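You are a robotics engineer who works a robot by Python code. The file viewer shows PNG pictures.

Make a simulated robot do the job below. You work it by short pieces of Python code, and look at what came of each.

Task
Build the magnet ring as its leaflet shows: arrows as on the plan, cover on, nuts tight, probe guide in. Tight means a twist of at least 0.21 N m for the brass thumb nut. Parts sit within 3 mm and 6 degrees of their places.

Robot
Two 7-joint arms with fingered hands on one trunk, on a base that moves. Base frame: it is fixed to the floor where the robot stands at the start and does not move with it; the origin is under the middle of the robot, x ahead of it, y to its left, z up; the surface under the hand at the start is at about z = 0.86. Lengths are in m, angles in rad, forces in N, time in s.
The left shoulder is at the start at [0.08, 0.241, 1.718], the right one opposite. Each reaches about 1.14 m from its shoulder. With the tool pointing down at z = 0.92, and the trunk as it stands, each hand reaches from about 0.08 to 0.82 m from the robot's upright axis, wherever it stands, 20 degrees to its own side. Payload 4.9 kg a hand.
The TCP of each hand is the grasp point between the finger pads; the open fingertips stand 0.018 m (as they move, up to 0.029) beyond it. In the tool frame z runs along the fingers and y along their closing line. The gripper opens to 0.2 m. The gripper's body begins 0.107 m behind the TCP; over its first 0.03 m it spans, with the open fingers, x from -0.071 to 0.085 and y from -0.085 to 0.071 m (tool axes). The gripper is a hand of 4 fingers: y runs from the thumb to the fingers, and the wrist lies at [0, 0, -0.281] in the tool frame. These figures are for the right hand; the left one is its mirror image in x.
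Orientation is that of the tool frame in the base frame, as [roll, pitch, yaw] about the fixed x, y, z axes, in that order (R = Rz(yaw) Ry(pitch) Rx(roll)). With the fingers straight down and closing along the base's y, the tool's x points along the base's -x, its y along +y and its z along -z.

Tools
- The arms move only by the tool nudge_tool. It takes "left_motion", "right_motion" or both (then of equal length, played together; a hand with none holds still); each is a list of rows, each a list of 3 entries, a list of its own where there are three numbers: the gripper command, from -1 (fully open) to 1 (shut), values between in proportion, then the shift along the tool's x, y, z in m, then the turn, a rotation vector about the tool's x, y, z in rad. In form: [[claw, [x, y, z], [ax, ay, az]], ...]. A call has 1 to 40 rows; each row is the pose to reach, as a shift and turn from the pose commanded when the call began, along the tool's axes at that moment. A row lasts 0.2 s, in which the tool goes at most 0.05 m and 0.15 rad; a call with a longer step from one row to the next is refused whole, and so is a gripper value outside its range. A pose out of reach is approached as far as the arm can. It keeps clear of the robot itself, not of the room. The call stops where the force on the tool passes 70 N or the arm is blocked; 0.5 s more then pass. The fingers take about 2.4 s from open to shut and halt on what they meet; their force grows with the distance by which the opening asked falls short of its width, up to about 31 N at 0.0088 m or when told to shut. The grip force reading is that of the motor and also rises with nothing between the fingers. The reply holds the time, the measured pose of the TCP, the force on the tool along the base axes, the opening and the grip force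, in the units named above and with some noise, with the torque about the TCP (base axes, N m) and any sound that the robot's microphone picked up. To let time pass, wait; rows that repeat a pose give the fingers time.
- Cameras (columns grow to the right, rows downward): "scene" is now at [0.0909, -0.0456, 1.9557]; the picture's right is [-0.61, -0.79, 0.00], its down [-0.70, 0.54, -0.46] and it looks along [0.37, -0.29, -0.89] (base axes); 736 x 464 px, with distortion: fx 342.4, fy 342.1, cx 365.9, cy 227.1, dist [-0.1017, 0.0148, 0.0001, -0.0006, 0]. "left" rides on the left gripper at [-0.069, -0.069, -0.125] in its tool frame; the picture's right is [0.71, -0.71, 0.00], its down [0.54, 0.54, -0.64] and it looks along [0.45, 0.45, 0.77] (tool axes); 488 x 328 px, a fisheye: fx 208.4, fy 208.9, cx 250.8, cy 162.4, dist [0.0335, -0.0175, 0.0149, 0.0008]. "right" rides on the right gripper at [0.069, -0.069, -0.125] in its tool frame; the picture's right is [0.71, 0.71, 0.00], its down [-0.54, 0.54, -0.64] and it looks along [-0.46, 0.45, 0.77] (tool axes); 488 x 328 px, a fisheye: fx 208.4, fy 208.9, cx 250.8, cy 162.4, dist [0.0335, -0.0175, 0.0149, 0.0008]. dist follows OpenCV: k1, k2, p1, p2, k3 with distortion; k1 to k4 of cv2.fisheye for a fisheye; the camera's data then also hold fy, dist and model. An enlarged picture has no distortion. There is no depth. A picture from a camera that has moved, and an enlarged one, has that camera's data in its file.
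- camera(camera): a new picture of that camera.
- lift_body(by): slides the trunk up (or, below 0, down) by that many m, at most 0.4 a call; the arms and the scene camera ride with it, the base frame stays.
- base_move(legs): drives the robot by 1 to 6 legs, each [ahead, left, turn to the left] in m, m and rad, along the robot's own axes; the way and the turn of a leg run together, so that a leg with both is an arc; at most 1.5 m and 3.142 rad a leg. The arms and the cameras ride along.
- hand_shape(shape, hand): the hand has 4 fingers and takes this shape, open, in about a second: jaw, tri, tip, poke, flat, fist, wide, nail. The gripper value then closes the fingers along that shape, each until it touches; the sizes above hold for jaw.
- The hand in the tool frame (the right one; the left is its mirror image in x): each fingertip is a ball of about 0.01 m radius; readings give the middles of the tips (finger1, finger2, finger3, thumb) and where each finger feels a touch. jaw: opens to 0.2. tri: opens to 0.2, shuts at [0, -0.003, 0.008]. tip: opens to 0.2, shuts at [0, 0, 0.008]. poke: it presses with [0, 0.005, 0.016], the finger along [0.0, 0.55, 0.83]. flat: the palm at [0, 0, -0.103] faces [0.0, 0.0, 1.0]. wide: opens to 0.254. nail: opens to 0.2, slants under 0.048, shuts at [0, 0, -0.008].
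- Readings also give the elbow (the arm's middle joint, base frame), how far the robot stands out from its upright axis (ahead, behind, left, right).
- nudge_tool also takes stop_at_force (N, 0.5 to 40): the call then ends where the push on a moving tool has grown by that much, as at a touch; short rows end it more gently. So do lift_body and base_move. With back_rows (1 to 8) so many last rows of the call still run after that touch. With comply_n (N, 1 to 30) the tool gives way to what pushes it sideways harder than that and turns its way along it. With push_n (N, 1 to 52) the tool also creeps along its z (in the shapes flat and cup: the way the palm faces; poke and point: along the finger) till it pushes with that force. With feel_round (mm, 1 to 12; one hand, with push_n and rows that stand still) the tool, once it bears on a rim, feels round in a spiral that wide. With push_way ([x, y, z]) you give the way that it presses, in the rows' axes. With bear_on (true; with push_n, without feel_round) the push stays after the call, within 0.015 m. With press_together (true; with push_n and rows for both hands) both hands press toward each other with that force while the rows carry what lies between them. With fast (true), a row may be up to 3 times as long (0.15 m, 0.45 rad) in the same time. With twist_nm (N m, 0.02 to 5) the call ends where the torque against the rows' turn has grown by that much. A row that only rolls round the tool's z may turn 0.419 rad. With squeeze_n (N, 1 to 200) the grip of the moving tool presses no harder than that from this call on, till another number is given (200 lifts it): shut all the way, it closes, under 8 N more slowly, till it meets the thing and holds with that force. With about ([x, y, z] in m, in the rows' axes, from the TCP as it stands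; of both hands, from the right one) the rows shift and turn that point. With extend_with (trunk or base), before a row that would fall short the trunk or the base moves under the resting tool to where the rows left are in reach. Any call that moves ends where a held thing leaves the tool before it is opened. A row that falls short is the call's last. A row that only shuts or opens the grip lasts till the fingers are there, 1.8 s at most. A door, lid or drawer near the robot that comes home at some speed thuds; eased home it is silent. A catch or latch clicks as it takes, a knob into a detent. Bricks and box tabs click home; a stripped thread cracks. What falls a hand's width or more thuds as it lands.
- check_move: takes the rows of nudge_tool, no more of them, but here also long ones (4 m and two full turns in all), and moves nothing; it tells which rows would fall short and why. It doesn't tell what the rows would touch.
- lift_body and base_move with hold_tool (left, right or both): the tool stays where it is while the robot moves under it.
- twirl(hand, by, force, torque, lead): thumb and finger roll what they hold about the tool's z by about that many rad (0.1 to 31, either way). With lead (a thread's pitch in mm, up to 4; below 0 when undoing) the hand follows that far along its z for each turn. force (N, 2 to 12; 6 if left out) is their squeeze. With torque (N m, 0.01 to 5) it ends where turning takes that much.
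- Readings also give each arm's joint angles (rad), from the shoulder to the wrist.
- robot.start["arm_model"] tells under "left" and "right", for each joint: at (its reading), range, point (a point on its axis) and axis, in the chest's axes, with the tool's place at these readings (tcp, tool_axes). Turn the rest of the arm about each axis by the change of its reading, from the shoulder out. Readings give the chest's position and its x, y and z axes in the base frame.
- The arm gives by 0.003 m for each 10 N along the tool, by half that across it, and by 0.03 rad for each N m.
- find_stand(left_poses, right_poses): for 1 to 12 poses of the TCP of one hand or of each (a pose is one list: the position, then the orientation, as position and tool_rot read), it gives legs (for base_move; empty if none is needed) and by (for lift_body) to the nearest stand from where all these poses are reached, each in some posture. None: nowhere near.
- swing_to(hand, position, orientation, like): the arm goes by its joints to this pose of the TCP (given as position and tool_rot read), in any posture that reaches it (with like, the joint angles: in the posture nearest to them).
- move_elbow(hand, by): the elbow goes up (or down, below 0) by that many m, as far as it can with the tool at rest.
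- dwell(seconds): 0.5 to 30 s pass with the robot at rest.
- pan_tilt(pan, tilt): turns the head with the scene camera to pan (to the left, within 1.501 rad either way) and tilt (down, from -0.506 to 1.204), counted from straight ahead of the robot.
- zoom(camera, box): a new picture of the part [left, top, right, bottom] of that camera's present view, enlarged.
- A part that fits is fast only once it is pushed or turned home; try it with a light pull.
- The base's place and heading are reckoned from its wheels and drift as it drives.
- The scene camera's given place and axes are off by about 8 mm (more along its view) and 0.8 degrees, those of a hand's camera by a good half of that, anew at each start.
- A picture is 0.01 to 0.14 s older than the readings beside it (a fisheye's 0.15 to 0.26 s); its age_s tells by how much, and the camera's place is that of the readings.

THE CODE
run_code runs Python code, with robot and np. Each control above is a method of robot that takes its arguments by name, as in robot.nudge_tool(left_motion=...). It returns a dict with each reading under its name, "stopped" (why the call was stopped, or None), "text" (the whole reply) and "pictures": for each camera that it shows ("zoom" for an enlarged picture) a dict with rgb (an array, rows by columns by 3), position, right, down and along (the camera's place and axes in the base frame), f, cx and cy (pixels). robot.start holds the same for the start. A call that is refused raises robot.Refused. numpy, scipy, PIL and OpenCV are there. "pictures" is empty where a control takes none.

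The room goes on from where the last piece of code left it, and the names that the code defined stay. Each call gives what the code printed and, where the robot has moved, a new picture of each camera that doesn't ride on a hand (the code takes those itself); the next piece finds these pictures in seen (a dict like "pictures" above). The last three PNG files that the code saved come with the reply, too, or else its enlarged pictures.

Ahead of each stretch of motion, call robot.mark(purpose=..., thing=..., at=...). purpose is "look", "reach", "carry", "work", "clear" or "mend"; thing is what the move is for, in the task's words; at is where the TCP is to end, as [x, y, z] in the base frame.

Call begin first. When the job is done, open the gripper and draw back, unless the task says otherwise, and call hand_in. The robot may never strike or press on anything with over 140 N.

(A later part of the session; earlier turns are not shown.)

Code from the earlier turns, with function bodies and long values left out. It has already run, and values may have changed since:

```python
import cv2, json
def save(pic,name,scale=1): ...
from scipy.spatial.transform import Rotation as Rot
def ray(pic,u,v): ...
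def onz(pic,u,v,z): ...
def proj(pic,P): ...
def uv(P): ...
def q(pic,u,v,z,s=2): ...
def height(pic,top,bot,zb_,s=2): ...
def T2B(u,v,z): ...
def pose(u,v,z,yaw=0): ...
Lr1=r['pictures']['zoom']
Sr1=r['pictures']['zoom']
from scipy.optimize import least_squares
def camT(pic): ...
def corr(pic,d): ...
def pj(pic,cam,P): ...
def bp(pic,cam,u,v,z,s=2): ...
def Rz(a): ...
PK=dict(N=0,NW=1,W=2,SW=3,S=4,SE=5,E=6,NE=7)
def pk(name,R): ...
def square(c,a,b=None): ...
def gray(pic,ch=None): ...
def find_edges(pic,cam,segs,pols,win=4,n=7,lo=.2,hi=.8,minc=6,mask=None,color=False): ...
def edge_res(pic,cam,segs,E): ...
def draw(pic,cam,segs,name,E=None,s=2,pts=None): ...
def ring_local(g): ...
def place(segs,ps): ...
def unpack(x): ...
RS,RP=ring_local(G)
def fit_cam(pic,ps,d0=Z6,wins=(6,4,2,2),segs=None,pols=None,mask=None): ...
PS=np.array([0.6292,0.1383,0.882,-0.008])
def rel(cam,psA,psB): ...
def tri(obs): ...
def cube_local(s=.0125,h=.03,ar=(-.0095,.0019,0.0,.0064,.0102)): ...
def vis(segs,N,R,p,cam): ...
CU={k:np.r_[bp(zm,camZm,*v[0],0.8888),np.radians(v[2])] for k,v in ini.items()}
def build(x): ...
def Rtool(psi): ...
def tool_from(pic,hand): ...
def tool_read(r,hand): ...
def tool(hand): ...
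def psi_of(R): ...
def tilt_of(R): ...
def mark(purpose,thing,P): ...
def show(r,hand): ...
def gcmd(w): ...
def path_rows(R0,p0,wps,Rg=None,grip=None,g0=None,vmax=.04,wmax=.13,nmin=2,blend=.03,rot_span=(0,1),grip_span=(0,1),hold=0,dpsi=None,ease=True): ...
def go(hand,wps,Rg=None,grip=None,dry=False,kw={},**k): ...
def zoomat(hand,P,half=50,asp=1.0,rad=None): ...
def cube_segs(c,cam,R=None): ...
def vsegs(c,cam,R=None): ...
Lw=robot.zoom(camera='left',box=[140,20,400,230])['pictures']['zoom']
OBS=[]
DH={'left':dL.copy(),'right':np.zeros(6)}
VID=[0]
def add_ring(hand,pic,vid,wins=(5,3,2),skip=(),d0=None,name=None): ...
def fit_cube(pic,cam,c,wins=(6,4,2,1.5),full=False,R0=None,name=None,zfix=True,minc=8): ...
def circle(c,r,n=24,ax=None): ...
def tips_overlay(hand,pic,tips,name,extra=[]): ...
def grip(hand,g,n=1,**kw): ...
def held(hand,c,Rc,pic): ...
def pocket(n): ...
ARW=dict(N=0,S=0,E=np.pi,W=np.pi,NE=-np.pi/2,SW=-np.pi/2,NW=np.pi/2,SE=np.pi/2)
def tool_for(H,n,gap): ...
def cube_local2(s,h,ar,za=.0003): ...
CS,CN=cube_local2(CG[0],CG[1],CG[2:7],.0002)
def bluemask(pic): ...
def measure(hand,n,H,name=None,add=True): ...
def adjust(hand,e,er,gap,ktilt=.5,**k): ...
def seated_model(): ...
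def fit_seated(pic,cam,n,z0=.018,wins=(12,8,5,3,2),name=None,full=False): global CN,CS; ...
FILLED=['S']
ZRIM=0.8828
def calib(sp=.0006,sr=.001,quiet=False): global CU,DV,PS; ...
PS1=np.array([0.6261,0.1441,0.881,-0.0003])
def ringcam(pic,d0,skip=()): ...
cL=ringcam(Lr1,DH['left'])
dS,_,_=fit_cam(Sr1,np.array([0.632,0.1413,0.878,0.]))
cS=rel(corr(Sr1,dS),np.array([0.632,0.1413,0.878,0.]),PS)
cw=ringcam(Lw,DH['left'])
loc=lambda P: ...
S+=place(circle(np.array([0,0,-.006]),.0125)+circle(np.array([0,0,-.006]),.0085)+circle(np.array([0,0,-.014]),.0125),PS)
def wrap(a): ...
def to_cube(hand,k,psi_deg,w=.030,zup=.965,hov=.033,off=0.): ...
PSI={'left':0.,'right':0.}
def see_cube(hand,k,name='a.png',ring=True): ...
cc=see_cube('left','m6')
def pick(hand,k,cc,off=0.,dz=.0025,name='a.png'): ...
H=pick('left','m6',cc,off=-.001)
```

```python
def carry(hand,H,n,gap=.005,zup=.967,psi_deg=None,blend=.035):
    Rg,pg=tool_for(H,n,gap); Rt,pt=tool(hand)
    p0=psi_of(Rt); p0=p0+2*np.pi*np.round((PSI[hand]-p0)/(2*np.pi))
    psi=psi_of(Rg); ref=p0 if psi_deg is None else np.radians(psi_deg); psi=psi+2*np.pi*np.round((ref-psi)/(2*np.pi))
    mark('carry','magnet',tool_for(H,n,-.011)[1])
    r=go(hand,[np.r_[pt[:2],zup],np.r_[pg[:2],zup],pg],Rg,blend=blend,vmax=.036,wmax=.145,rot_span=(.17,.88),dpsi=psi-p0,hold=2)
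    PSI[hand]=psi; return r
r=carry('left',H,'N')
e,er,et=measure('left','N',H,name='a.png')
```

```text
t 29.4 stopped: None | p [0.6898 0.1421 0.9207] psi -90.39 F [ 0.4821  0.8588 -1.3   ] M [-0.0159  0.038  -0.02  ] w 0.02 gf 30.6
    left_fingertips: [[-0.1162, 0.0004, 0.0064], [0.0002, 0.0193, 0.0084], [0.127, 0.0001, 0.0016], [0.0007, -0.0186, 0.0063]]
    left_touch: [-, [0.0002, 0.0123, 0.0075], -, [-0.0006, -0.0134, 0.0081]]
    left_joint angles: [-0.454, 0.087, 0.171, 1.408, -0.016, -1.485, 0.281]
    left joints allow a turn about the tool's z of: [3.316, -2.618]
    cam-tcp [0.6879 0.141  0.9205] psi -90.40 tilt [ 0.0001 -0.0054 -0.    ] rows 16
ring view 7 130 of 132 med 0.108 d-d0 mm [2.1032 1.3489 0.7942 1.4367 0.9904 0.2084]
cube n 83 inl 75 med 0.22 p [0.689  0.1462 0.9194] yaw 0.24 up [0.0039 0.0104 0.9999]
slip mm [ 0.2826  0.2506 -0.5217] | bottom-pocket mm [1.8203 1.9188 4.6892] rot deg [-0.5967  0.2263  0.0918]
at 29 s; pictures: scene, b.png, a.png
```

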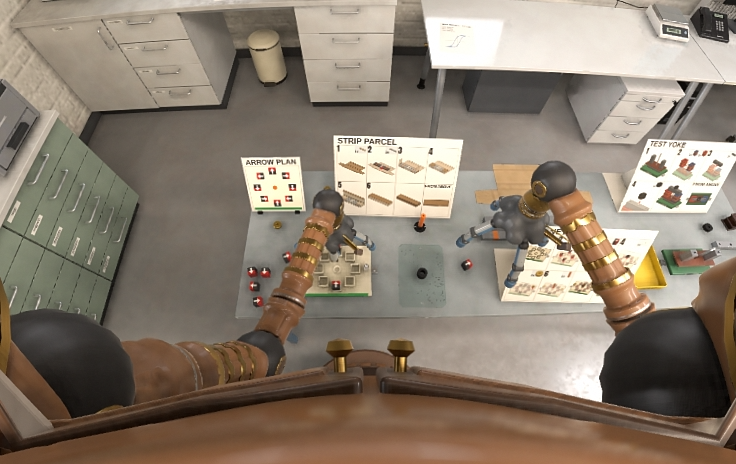

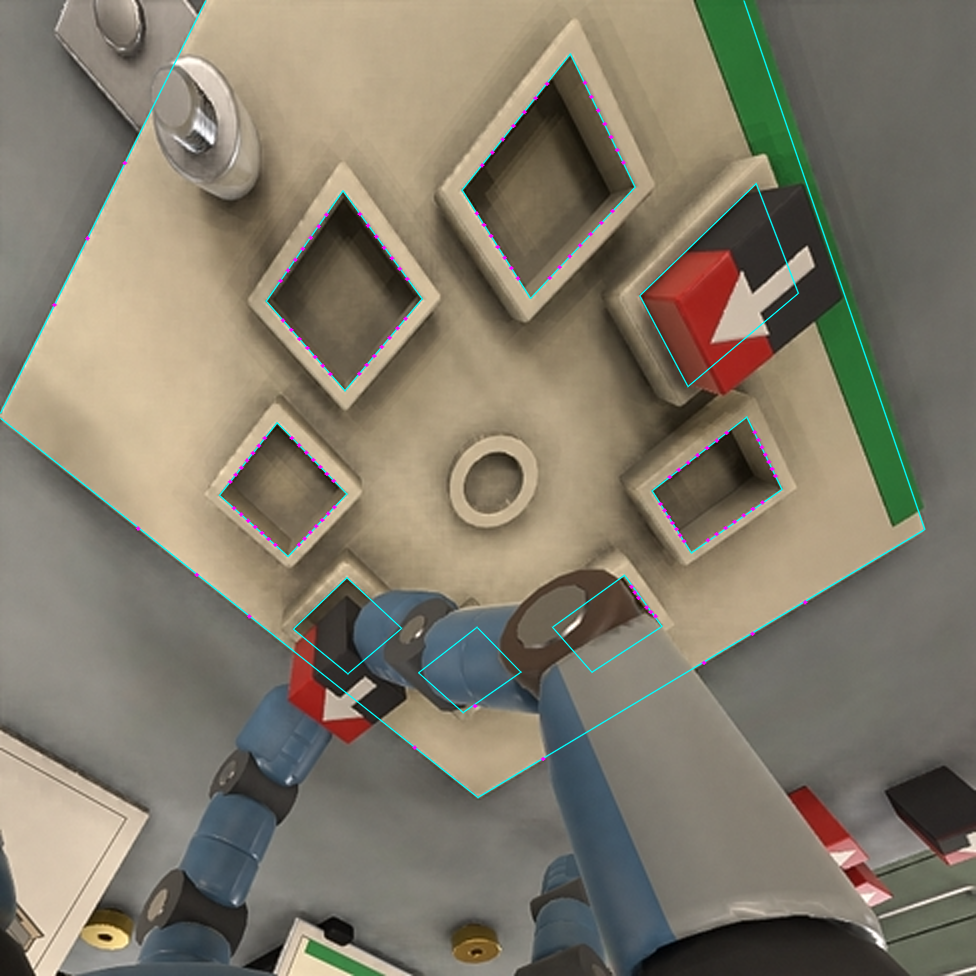

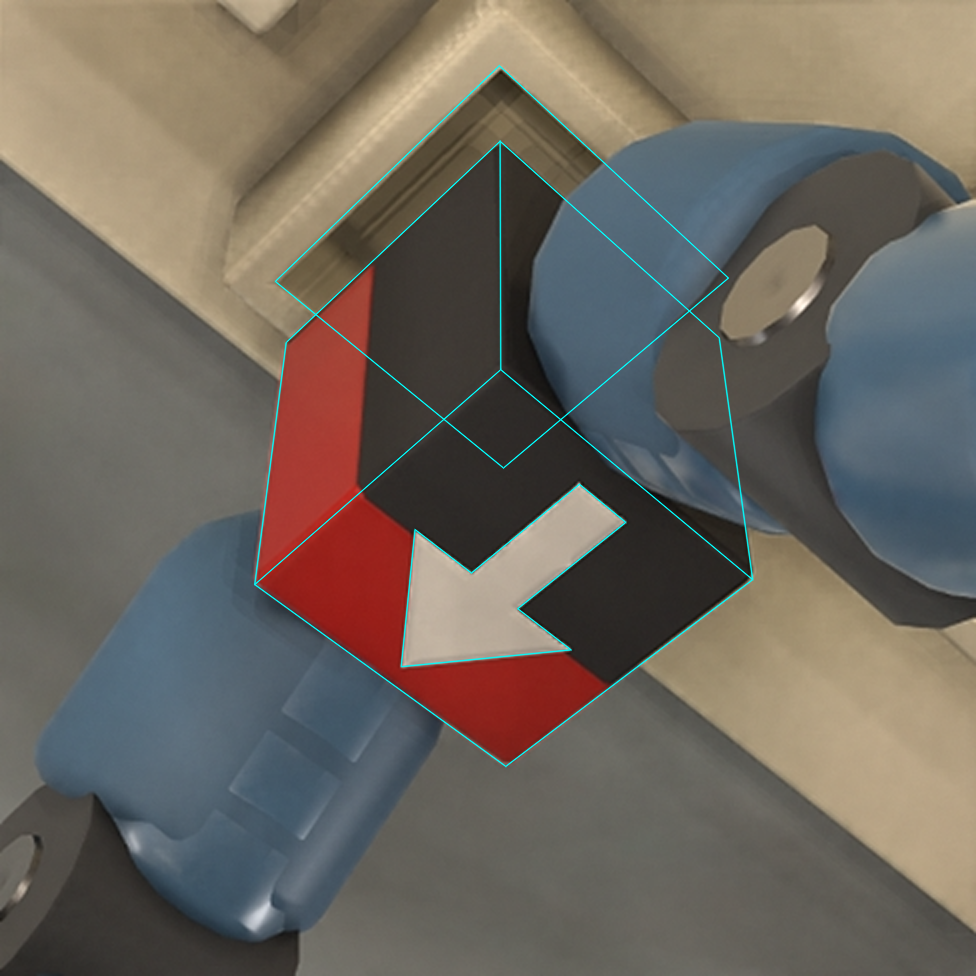

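```python
def insert(hand,n,H,e,er,depth=.0115,tol=.0007,force=4):
    for it in range(3):
        if np.abs(e[:2]).max()<tol and abs(er[2])<.015 : break
        pg,Rg=adjust(hand,e,er,.0015)
        go(hand,[pg],Rg,nmin=1,hold=1); e,er,et=measure(hand,n,H,name='a.png',add=False)
    if np.abs(e[:2]).max()>.001: print('not aligned'); return None
    Rt,pt=tool(hand)
    p1=pt+np.array([-e[0],-e[1],-max(e[2]-.001,.0002)]); p2=np.r_[p1[:2],pt[2]-e[2]-depth]
    r=go(hand,[p1,p2],Rz(-er[2])@Rt,vmax=.004,blend=.0003,rot_span=(0,.3),kw=dict(stop_at_force=force))
    return measure(hand,n,H,name='a.png',add=False)
def release(hand,n,w=.030,name='b.png'):
    Rt,pt=tool(hand); mark('clear','magnet',pt+[0,0,.05])
    r=grip(hand,gcmd(w)); VID[0]+=1
    zr=zoomat(hand,(PS[:3]+pocket(n))/2,half=105,asp=1.2); d=add_ring(hand,zr,VID[0],skip=tuple([n]+FILLED),wins=(8,5,3,2))
    z=zoomat(hand,pocket(n)+[0,0,.01],rad=.035); cc=fit_seated(z,corr(z,d),n,name=name)
    if n not in FILLED: FILLED.append(n)
    return cc
out=insert('left','N',H,e,er)
if out is not None and out[0][2]<-.007: cc=release('left','N'); calib()
```

```text
t 30.0 stopped: None | p [0.6886 0.1392 0.9165] psi -90.39 F [ 0.9402  0.0776 -1.5   ] M [-0.002 -0.014 -0.02 ] w 0.02 gf 31.0
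    left_fingertips: [[-0.1162, 0.0004, 0.0064], [0.0002, 0.0193, 0.0084], [0.127, 0.0001, 0.0016], [0.0007, -0.0186, 0.0063]]
    left_touch: [-, [0.0, 0.0115, 0.0082], -, [-0.0002, -0.0135, 0.008]]
    left_joint angles: [-0.456, 0.086, 0.168, 1.4, -0.016, -1.478, 0.288]
    left joints allow a turn about the tool's z of: [3.316, -2.618]
    cam-tcp [0.6863 0.1403 0.9183] psi -90.38 tilt [ 0.0005 -0.0047 -0.    ] rows 2
ring view 8 135 of 137 med 0.108 d-d0 mm [ 1.8102  0.7077  0.818   1.4917  0.3466 -0.0177]
cube n 80 inl 70 med 0.23 p [0.6873 0.1449 0.9167] yaw 0.41 up [0.0057 0.0141 0.9999]
slip mm [ 0.3103  0.2852 -0.5924] | bottom-pocket mm [0.0775 0.5108 1.9642] rot deg [-0.8085  0.3261  0.2572]
t 31.4 stopped: None | p [0.6884 0.1398 0.9046] psi -90.33 F [-0.3995  0.201  -0.8   ] M [ 0.0481  0.0359 -0.03  ] w 0.0199 gf 30.9
    left_fingertips: [[-0.1162, 0.0004, 0.0064], [0.0002, 0.0193, 0.0084], [0.127, 0.0001, 0.0016], [0.0007, -0.0186, 0.0063]]
    left_touch: [-, [-0.0003, 0.0124, 0.0084], -, [-0.0007, -0.0118, 0.0068]]
    left_joint angles: [-0.456, 0.091, 0.166, 1.363, -0.021, -1.438, 0.29]
    left joints allow a turn about the tool's z of: [3.316, -2.618]
    cam-tcp [0.6881 0.1392 0.9037] psi -90.45 tilt [ 0.0032 -0.0102 -0.    ] rows 5
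ring view 9 144 of 145 med 0.095 d-d0 mm [ 2.3933  1.2159 -0.7915  5.2094  2.172   1.5918]
cube n 78 inl 67 med 0.35 p [0.6886 0.1446 0.9016] yaw -0.20 up [-0.0235 -0.0264  0.9994]
slip mm [ 1.3213  1.2551 -2.3169] | bottom-pocket mm [  2.3808   1.5185 -13.0623] rot deg [ 1.5173 -1.3442 -0.3312]
t 32.7 stopped: None | p [0.6884 0.1397 0.905 ] psi -90.33 F [-0.6221 -0.8384 -0.2   ] M [-0.0179  0.024  -0.02  ] w 0.0312 gf 0.0
    left_fingertips: [[-0.1341, -0.0001, -0.0043], [0.0001, 0.0245, 0.0079], [0.1369, -0.0003, -0.0053], [-0.0011, -0.0245, 0.0079]]
    left_joint angles: [-0.456, 0.089, 0.166, 1.363, -0.019, -1.438, 0.29]
    left joints allow a turn about the tool's z of: [3.316, -2.618]
ring view 10 139 of 139 med 0.104 d-d0 mm [ 2.9461 -0.2628 -0.355  -1.3061 -0.9689 -1.007 ]
cube n 78 inl 65 med 0.2 p [0.6877 0.1436 0.901 ] yaw 0.30 up [-0.  0.  1.]
  seated N top-pocket mm [ 0.6645 -0.2895 18.2733] yaw err 0.15
left [ 2.0657  3.7675  0.7615 -3.908  -4.9501  0.602 ] sd [0.3967 0.5578 0.6033 0.6883 1.7731 2.1511]
PS [0.6247 0.1421 0.8827 0.0014] sd [0.361  0.3599 0.6818 2.7142]
  view 0 [-0.2114 -0.1151 -0.2492  0.3317 -0.7244  1.0595]
  view 1 [ 0.5928 -0.0284  0.3847 -0.6739 -0.6296 -0.4996]
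  view 4 [-0.5075  0.4855 -0.3155 -0.2061  0.3043  0.3003]
  view 6 [ 0.1074 -0.3472  0.3595  0.2322  0.8087 -0.3809]
  view 7 [-0.2187  0.679   0.3497 -0.0646  0.3294 -0.1337]
  view 10 [ 0.32   -0.523  -0.4987  0.2722 -0.2259 -0.3289]
at 33 s; pictures: scene, a.png, b.png
```

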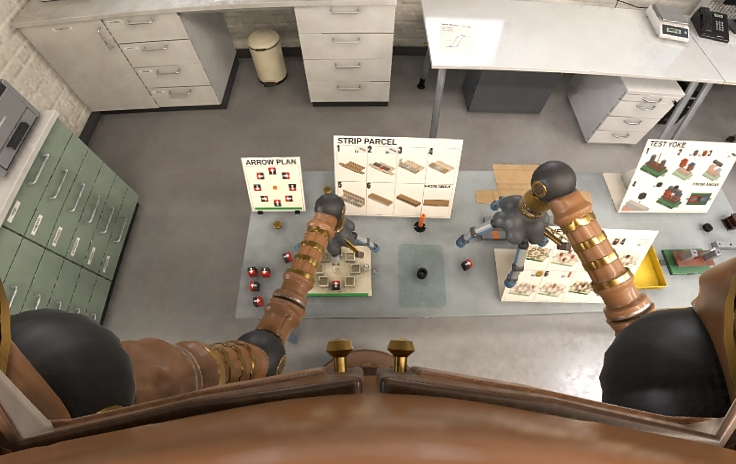

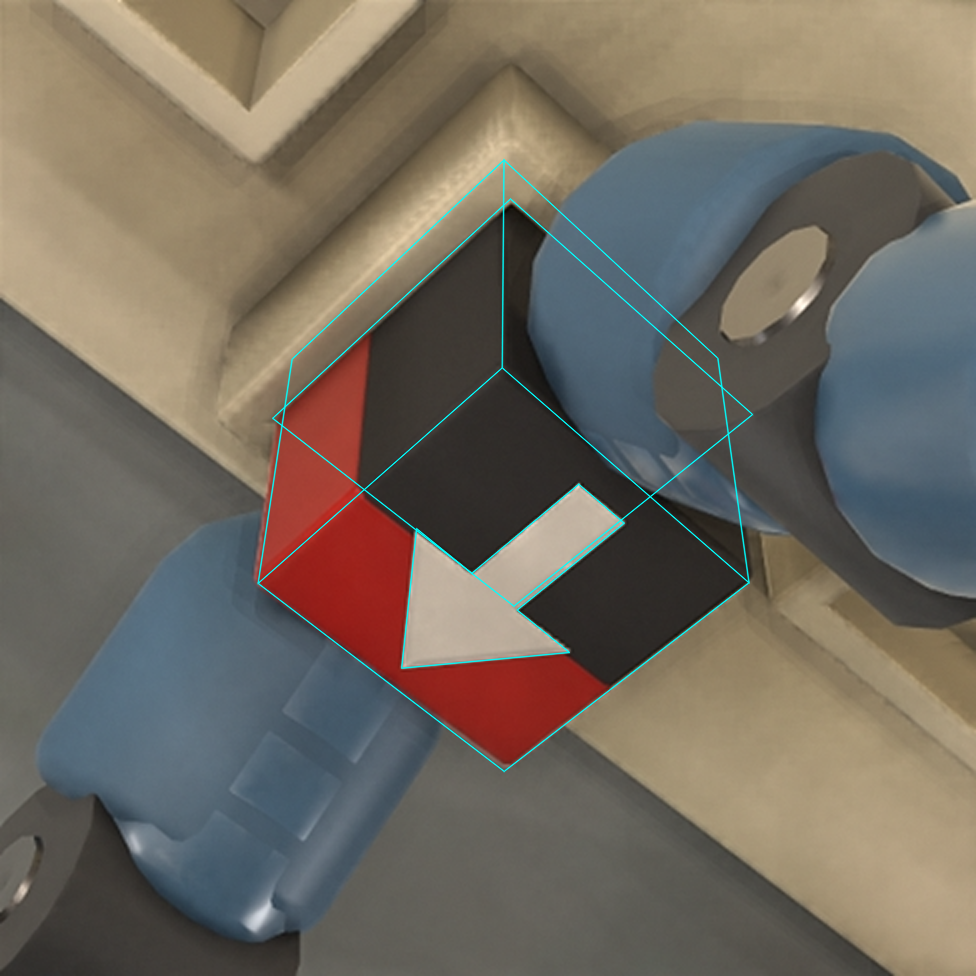

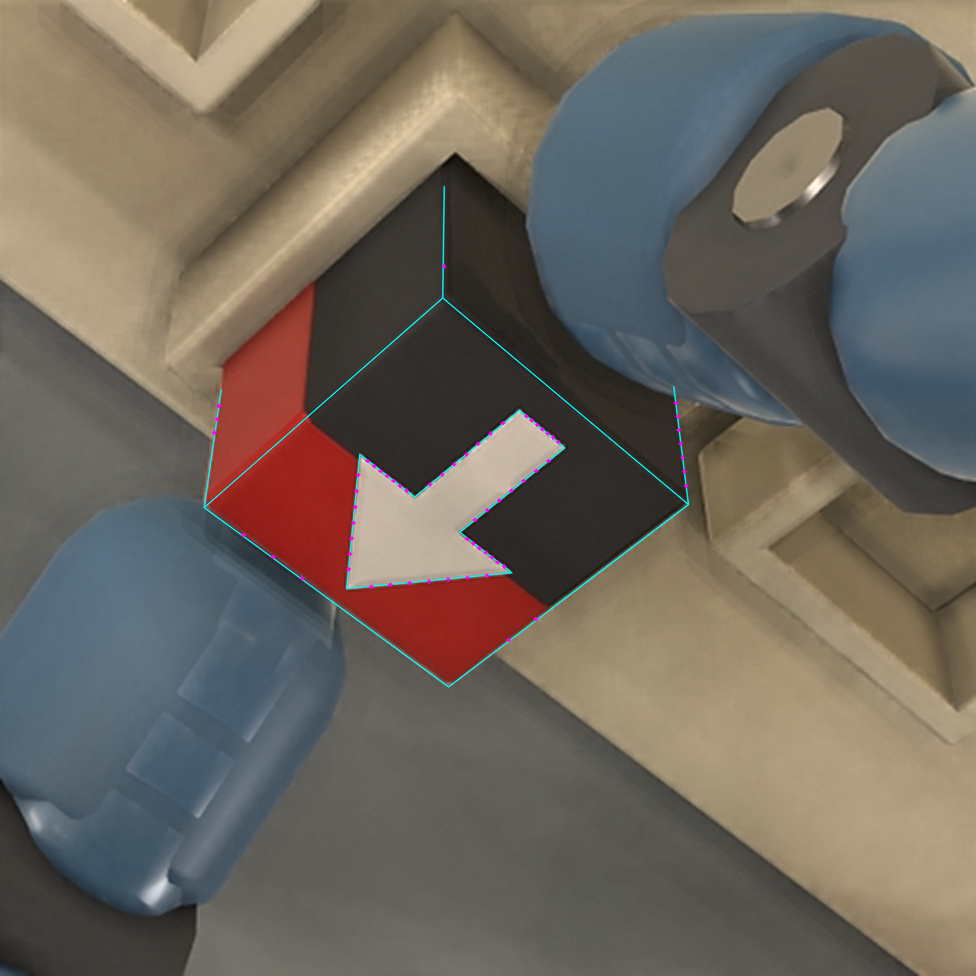

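```python
r=to_cube('left','m4',22,w=.032)
cc=see_cube('left','m4')
```

```text
t 37.5 stopped: None | p [0.6687 0.3159 0.9242] psi 22.48 F [ 0.4618  0.7188 -0.4   ] M [ 0.01  0.02 -0.01] w 0.0311 gf 0.1
    left_fingertips: [[-0.1438, 0.0007, -0.0113], [0.0003, 0.0253, 0.009], [0.1433, -0.0006, -0.0107], [-0.0003, -0.0243, 0.0081]]
    left_joint angles: [-0.269, -0.009, 0.33, 1.525, 0.003, -1.517, 1.908]
    left joints allow a turn about the tool's z of: [4.887, -1.047]
    cam-tcp [0.6673 0.3144 0.9234] psi 22.56 tilt [-0.0009  0.0031 -0.    ] rows 23
cube n 90 inl 65 med 0.38 p [0.6681 0.3134 0.8909] yaw -67.65 up [0. 0. 1.]
moved mm [ 0.6892 -1.5517 -0.0002 -9.6947]
at 38 s; pictures: scene, a.png
```

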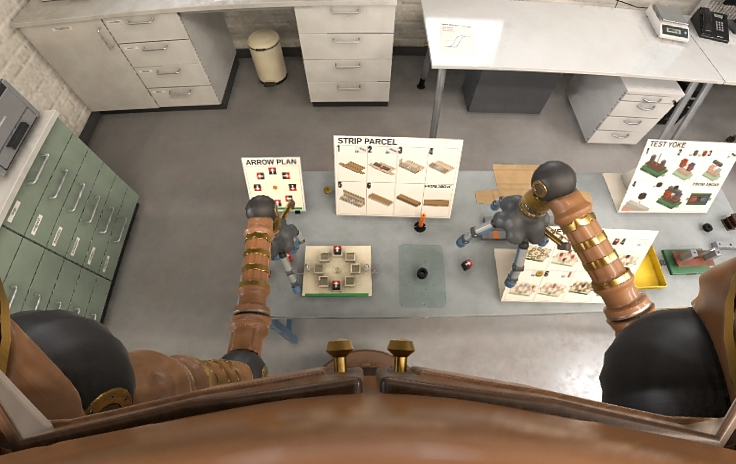

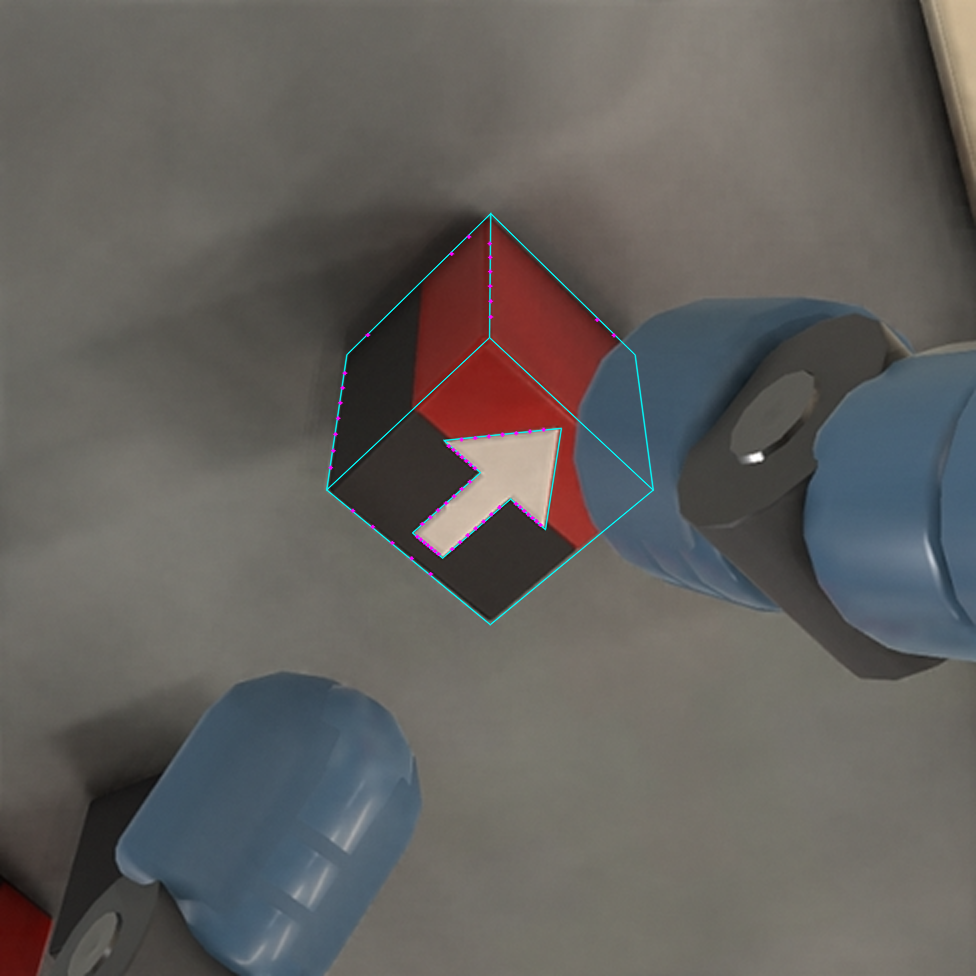

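```python
def pick(hand,k,cc,off=0.,dz=.003,name='a.png',w=.0125,tilt=0.):
    CU[k]=cc; psi=PSI[hand]; psi=psi+((cc[3]-psi+np.pi/4)%(np.pi/2)-np.pi/4); R0=Rtool(psi); Rg=R0@Rot.from_rotvec([0,tilt,0]).as_matrix()
    b=np.r_[cc[:2]+off*R0[:2,0],cc[2]+dz-.008]; pg=b-Rg[:,2]*.008
    r=go(hand,[pg+[0,0,.021],pg],Rg,vmax=.012,nmin=3,blend=.004,rot_span=(0,.5),kw=dict(stop_at_force=4)); PSI[hand]=psi
    if r['stopped']: return None
    r=grip(hand,gcmd(w))
    z=zoomat(hand,cc[:3]-[0,0,.012],rad=.035); c4,R4=fit_cube(z,corr(z,DH[hand]),cc,wins=(20,12,6,3,2),name=name,zfix=False,minc=5)
    H=held(hand,c4,R4,z); print('in hand mm',H[1]*1e3); return H
H=pick('left','m4',cc)
```

```text
t 39.1 stopped: None | p [0.6692 0.3145 0.8951] psi 22.54 F [ 0.098  -0.8002 -1.3   ] M [-0.01 -0.02 -0.01] w 0.0311 gf 0.0
    left_fingertips: [[-0.1438, 0.0007, -0.0113], [0.0003, 0.0253, 0.009], [0.1433, -0.0006, -0.0107], [-0.0003, -0.0243, 0.0081]]
    left_joint angles: [-0.265, 0.002, 0.328, 1.44, 0.0, -1.436, 1.904]
    left joints allow a turn about the tool's z of: [4.887, -1.047]
    cam-tcp [0.6674 0.3148 0.8951] psi 22.50 tilt [ 0.0009 -0.0018  0.    ] rows 4
t 40.4 stopped: None | p [0.6688 0.3145 0.895 ] psi 22.54 F [-0.8588  0.4821 -0.3   ] M [-0.0039  0.022  -0.03  ] w 0.0204 gf 28.3
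    left_fingertips: [[-0.1312, -0.0006, -0.0011], [0.0002, 0.0204, 0.0074], [0.129, 0.0, -0.0006], [-0.0004, -0.0172, 0.0068]]
    left_touch: [-, [-0.0004, 0.0134, 0.0079], -, [0.0005, -0.0117, 0.0074]]
    left_joint angles: [-0.265, 0.002, 0.328, 1.44, 0.0, -1.435, 1.904]
    left joints allow a turn about the tool's z of: [4.887, -1.047]
cube n 81 inl 69 med 0.23 p [0.6653 0.3154 0.891 ] yaw -67.09 up [-0.  0.  1.]
in hand mm [1.3222 1.2978 3.8408]
at 40 s; pictures: scene, a.png
```

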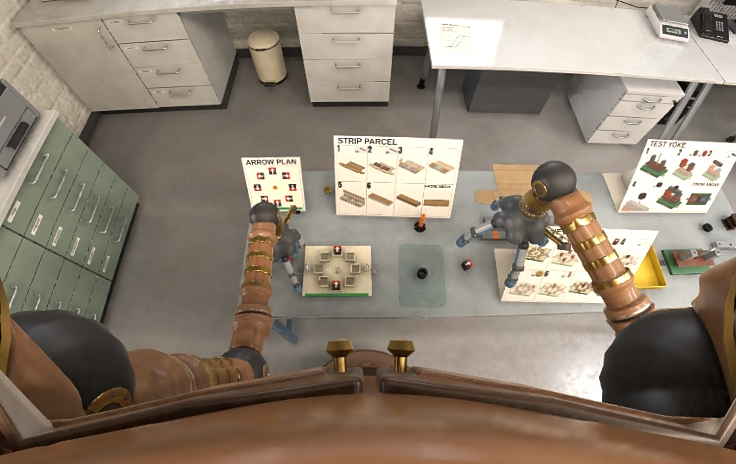

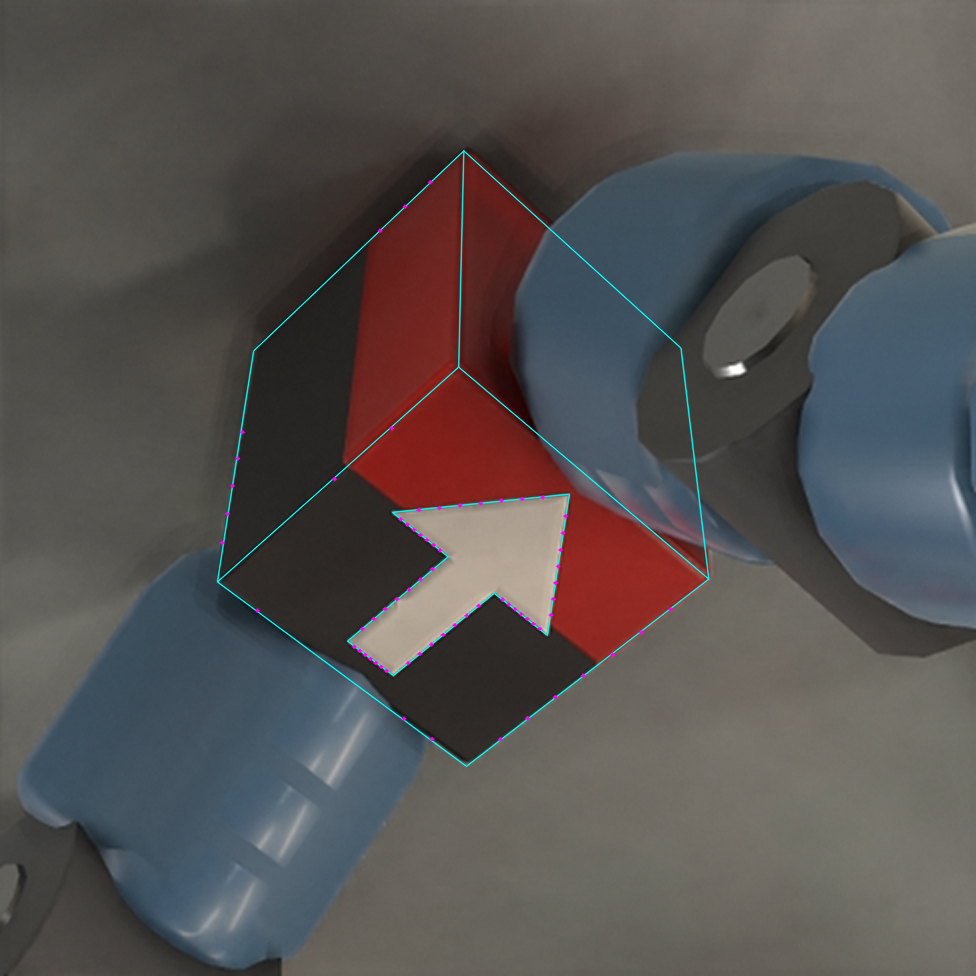

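```python
r=carry('left',H,'E',gap=.004,psi_deg=-90)
e,er,et=measure('left','E',H,name='a.png')
```

```text
t 45.7 stopped: None | p [0.6247 0.0772 0.9229] psi -90.10 F [-0.8779  0.8422 -0.9   ] M [-0.0299  0.0401  0.02  ] w 0.0205 gf 28.8
    left_fingertips: [[-0.1238, 0.0006, 0.004], [0.0002, 0.0204, 0.0074], [0.1164, -0.0004, 0.0058], [-0.0004, -0.0172, 0.0068]]
    left_touch: [-, [-0.0001, 0.014, 0.0082], -, [0.0002, -0.0126, 0.0062]]
    left_joint angles: [-0.52, 0.009, 0.047, 1.499, 0.003, -1.508, 0.476]
    left joints allow a turn about the tool's z of: [3.491, -2.443]
    cam-tcp [0.624  0.0776 0.9227] psi -89.99 tilt [-0.0022  0.0038 -0.    ] rows 26
ring view 11 78 of 81 med 0.09 d-d0 mm [-0.6059 -1.6948  0.8249 -3.8446  1.9432  5.577 ]
cube n 84 inl 75 med 0.13 p [0.6249 0.0779 0.9183] yaw 179.89 up [ 0.0169 -0.0041  0.9998]
slip mm [-0.3491 -0.6367  0.8529] | bottom-pocket mm [-0.4729 -2.0375  3.6362] rot deg [ 0.2328  0.9667 -0.1917]
at 46 s; pictures: scene, b.png, a.png
```

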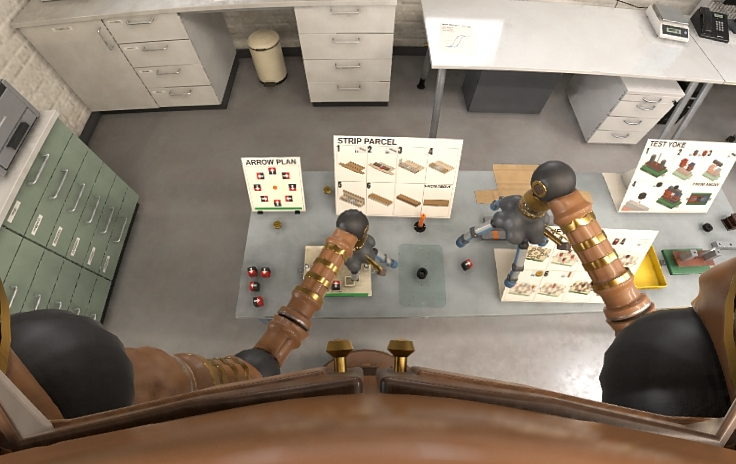

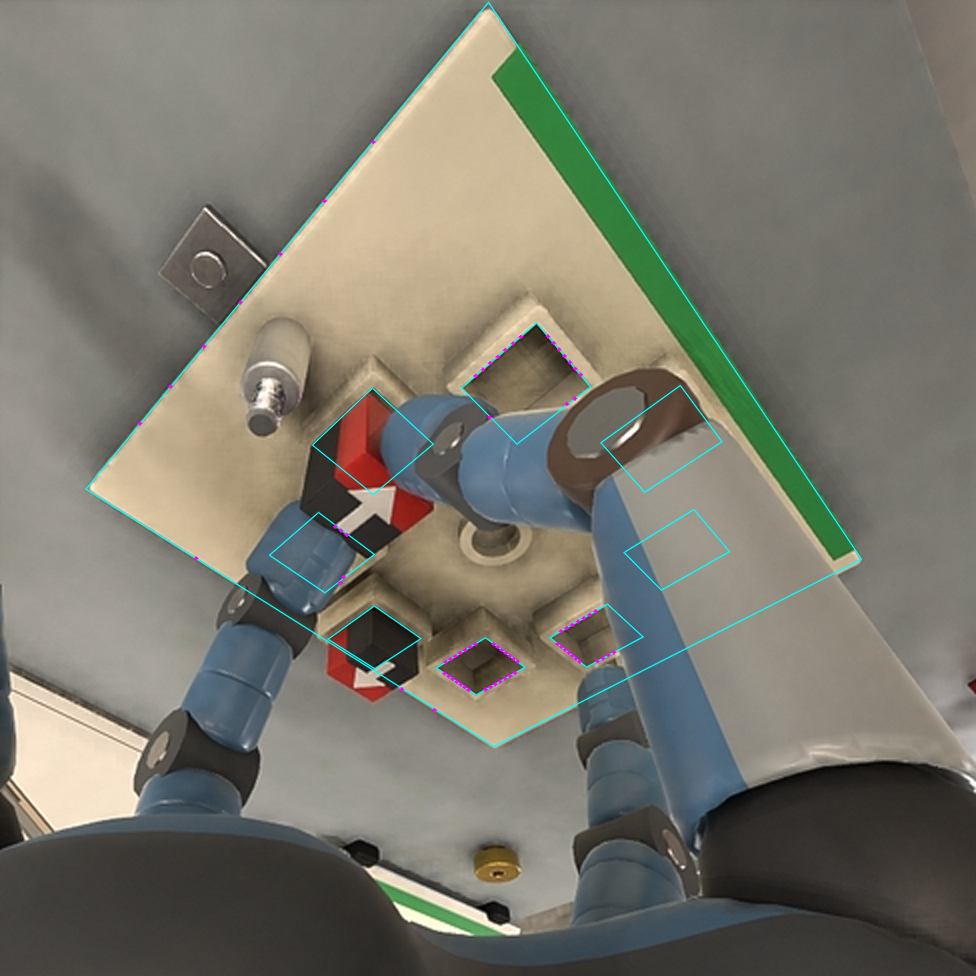

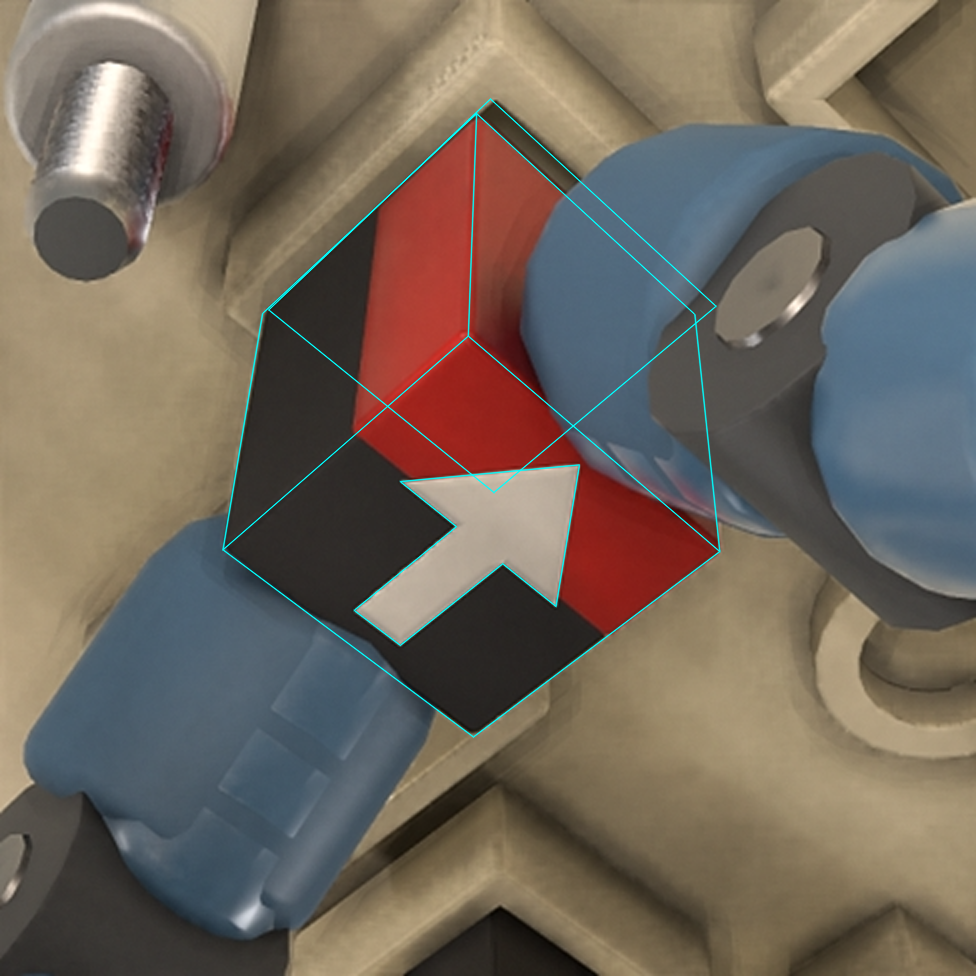

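```python
def ring_local2(g):
    pu,pv,h,gu,gv,gz=g; segs=[]
    for n in PK: segs+=square(pk(n,.062),.013)
    segs+=square(np.array([0,0,-h]),pu,pv)
    a=[np.array([x,y,-gz]) for x,y in [(-pu,-gv),(-gu,-gv),(-gu,gv),(-pu,gv)]]
    segs+=[(a[0],a[1]),(a[1],a[2]),(a[2],a[3])]
    return segs
def ring_pols(segs,cam,filled):
    pols=[]
    for i,(A,B) in enumerate(segs):
        t=(B-A); out=np.array([t[1],-t[0],0]); near=out@(cam[1]-(A+B)/2)>0
        if i<32: pols.append(1 if (near or list(PK)[i//4] not in filled) else None)
        elif i<36: pols.append(None if near or i==33 else -1)
        else: pols.append(1)
    return pols
G2=np.array([.0898,.1149,.0157,.0815,.105,.0137])
# fit the extra geometry on earlier views whose camera is fixed by the pockets
def redo(pic,hand,filled,d0,g,wins=(5,3,2)):
    segs=place(ring_local2(g),PS); d=d0.copy()
    for win in wins:
        cam=corr(pic,d); E=find_edges(pic,cam,segs,ring_pols(segs,cam,filled),win=win,minc=8); Ep=E[E[:,0]<32]
        d=least_squares(lambda d:np.r_[edge_res(pic,corr(pic,d),segs,Ep),(d-d0)*100],d,loss='cauchy',f_scale=.4,x_scale=1e-3).x
    cam=corr(pic,d); return cam,find_edges(pic,cam,segs,ring_pols(segs,cam,filled),win=5,minc=8,n=15,lo=.1,hi=.9)
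VS=[(o[2],)+redo(o[2],'left',[] if o[1]<4 else ['S'] if o[1]<10 else ['S','N'],DH['left']+DV[o[1]],G2) for o in OBS if o[1] in DV]
f=lambda g:np.concatenate([edge_res(p_,cam,place(ring_local2(g),PS),E[E[:,0]>=32]) for p_,cam,E in VS])
s_=least_squares(f,G2,loss='cauchy',f_scale=.4,x_scale=1e-3); G2=s_.x; print(G2,np.median(np.abs(s_.fun)))
RS=ring_local2(G2)
WPR=np.array([1/.002]*3+[1/.0015]*3)*.6
def ring_cam(hand,pics,filled,wins=(8,5,3,2),name=None,add=False):
    d0=DH[hand].copy(); d=d0.copy(); segs=place(RS,PS)
    for win in wins:
        Es=[]
        for pic in pics:
            cam=corr(pic,d); k=min(pic['f']/pics[0]['f'],2.5)
            Es.append(find_edges(pic,cam,segs,ring_pols(segs,cam,filled),win=win*(k if win>3 else 1),minc=7,n=9,lo=.12,hi=.88,mask=cv2.dilate(bluemask(pic).astype(np.uint8),np.ones((5,5)))>0))
        f=lambda d:np.concatenate([edge_res(p_,corr(p_,d),segs,E) for p_,E in zip(pics,Es) if len(E)])
        s_=least_squares(lambda d:np.r_[np.sign(f(d))*np.sqrt(np.log1p((f(d)/.5)**2))*.5,(d-d0)*WPR],d,x_scale=1e-3); d=s_.x
    out=[]
    for p_,E in zip(pics,Es):
        res=edge_res(p_,corr(p_,d),segs,E) if len(E) else np.zeros(0); out.append(E[np.abs(res)<1])
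    print('ring',[(len(a),len(b)) for a,b in zip(out,Es)],'med %.2f'%np.median(np.abs(f(d))),'d-d0',(d-d0)*1e3)
    if name: draw(pics[0],corr(pics[0],d),segs,name,out[0])
    if add:
        VID[0]+=1
        for p_,E in zip(pics,out):
            if len(E): OBS.append((hand,VID[0],p_,E))
    return d
OBS[:]=[(h,v,p_,E[E[:,0]<32]) for h,v,p_,E in OBS if v!=11]
def measure(hand,n,H,name=None,add=True):
    Rt,pt=tool(hand); mid=(PS[:3]+pocket(n))/2
    zr=zoomat(hand,mid,half=105,asp=1.2); zm_=zoomat(hand,pocket(n),rad=.065); z=zoomat(hand,pt-[0,0,.015],rad=.035)
    d=ring_cam(hand,[zr,zm_],[n]+FILLED,name='b.png' if name else None,add=add)
    cam=corr(z,d); c0=corr(z,DH[hand]); Q=cam[0]@c0[0].T
    pc=Q@(pt+Rt@H[1]-c0[1])+cam[1]; Rc=Q@Rt@H[0]
    global CS,CN
    keep=CS,CN
    if pc[2]-.032<PS[2]-.001: CS,CN=seated_model()
    try: cc,Rcc=fit_cube(z,cam,np.r_[pc,0],wins=(10,6,3,2),full=True,R0=Rc,zfix=False,minc=5)
    finally: CS,CN=keep
    if name: draw(z,cam,vsegs(cc,cam,Rcc)+place(RS,PS)[4*list(PK).index(n):][:4],name)
    bot=cc[:3]-Rcc[:,2]*.032; e=bot-pocket(n); er=Rot.from_matrix(Rcc@Rz(PS[3]+ARW[n]).T).as_rotvec()
    print('slip mm',(cc[:3]-pc)*1e3,'| bottom-pocket mm',e*1e3,'rot deg',np.degrees(er))
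    return e,er,cc[:3]-pocket(n)
def release(hand,n,w=.030,name='b.png'):
    Rt,pt=tool(hand); mark('clear','magnet',pt+[0,0,.05])
    r=grip(hand,gcmd(w))
    if n not in FILLED: FILLED.append(n)
    zr=zoomat(hand,(PS[:3]+pocket(n))/2,half=105,asp=1.2); zm_=zoomat(hand,pocket(n),rad=.065); d=ring_cam(hand,[zr,zm_],FILLED,add=True)
    z=zoomat(hand,pocket(n)+[0,0,.01],rad=.035); return fit_seated(z,corr(z,d),n,name=name)
e,er,et=measure('left','E',H,name='a.png')
```

```text
[0.0898 0.1147 0.0148 0.0818 0.105  0.0138] 0.1714269869473557
ring [(146, 148), (99, 100)] med 0.18 d-d0 [-0.2902 -0.6743  0.3069 -0.1219 -0.2927  1.8843]
cube n 84 inl 75 med 0.13 p [0.6249 0.0778 0.919 ] yaw 179.96 up [0.0167 0.0015 0.9999]
slip mm [-0.3422 -0.6262  0.8452] | bottom-pocket mm [-0.4244 -2.2903  4.3289] rot deg [-0.0889  0.9572 -0.1207]
at 46 s; pictures: b.png, a.png
```

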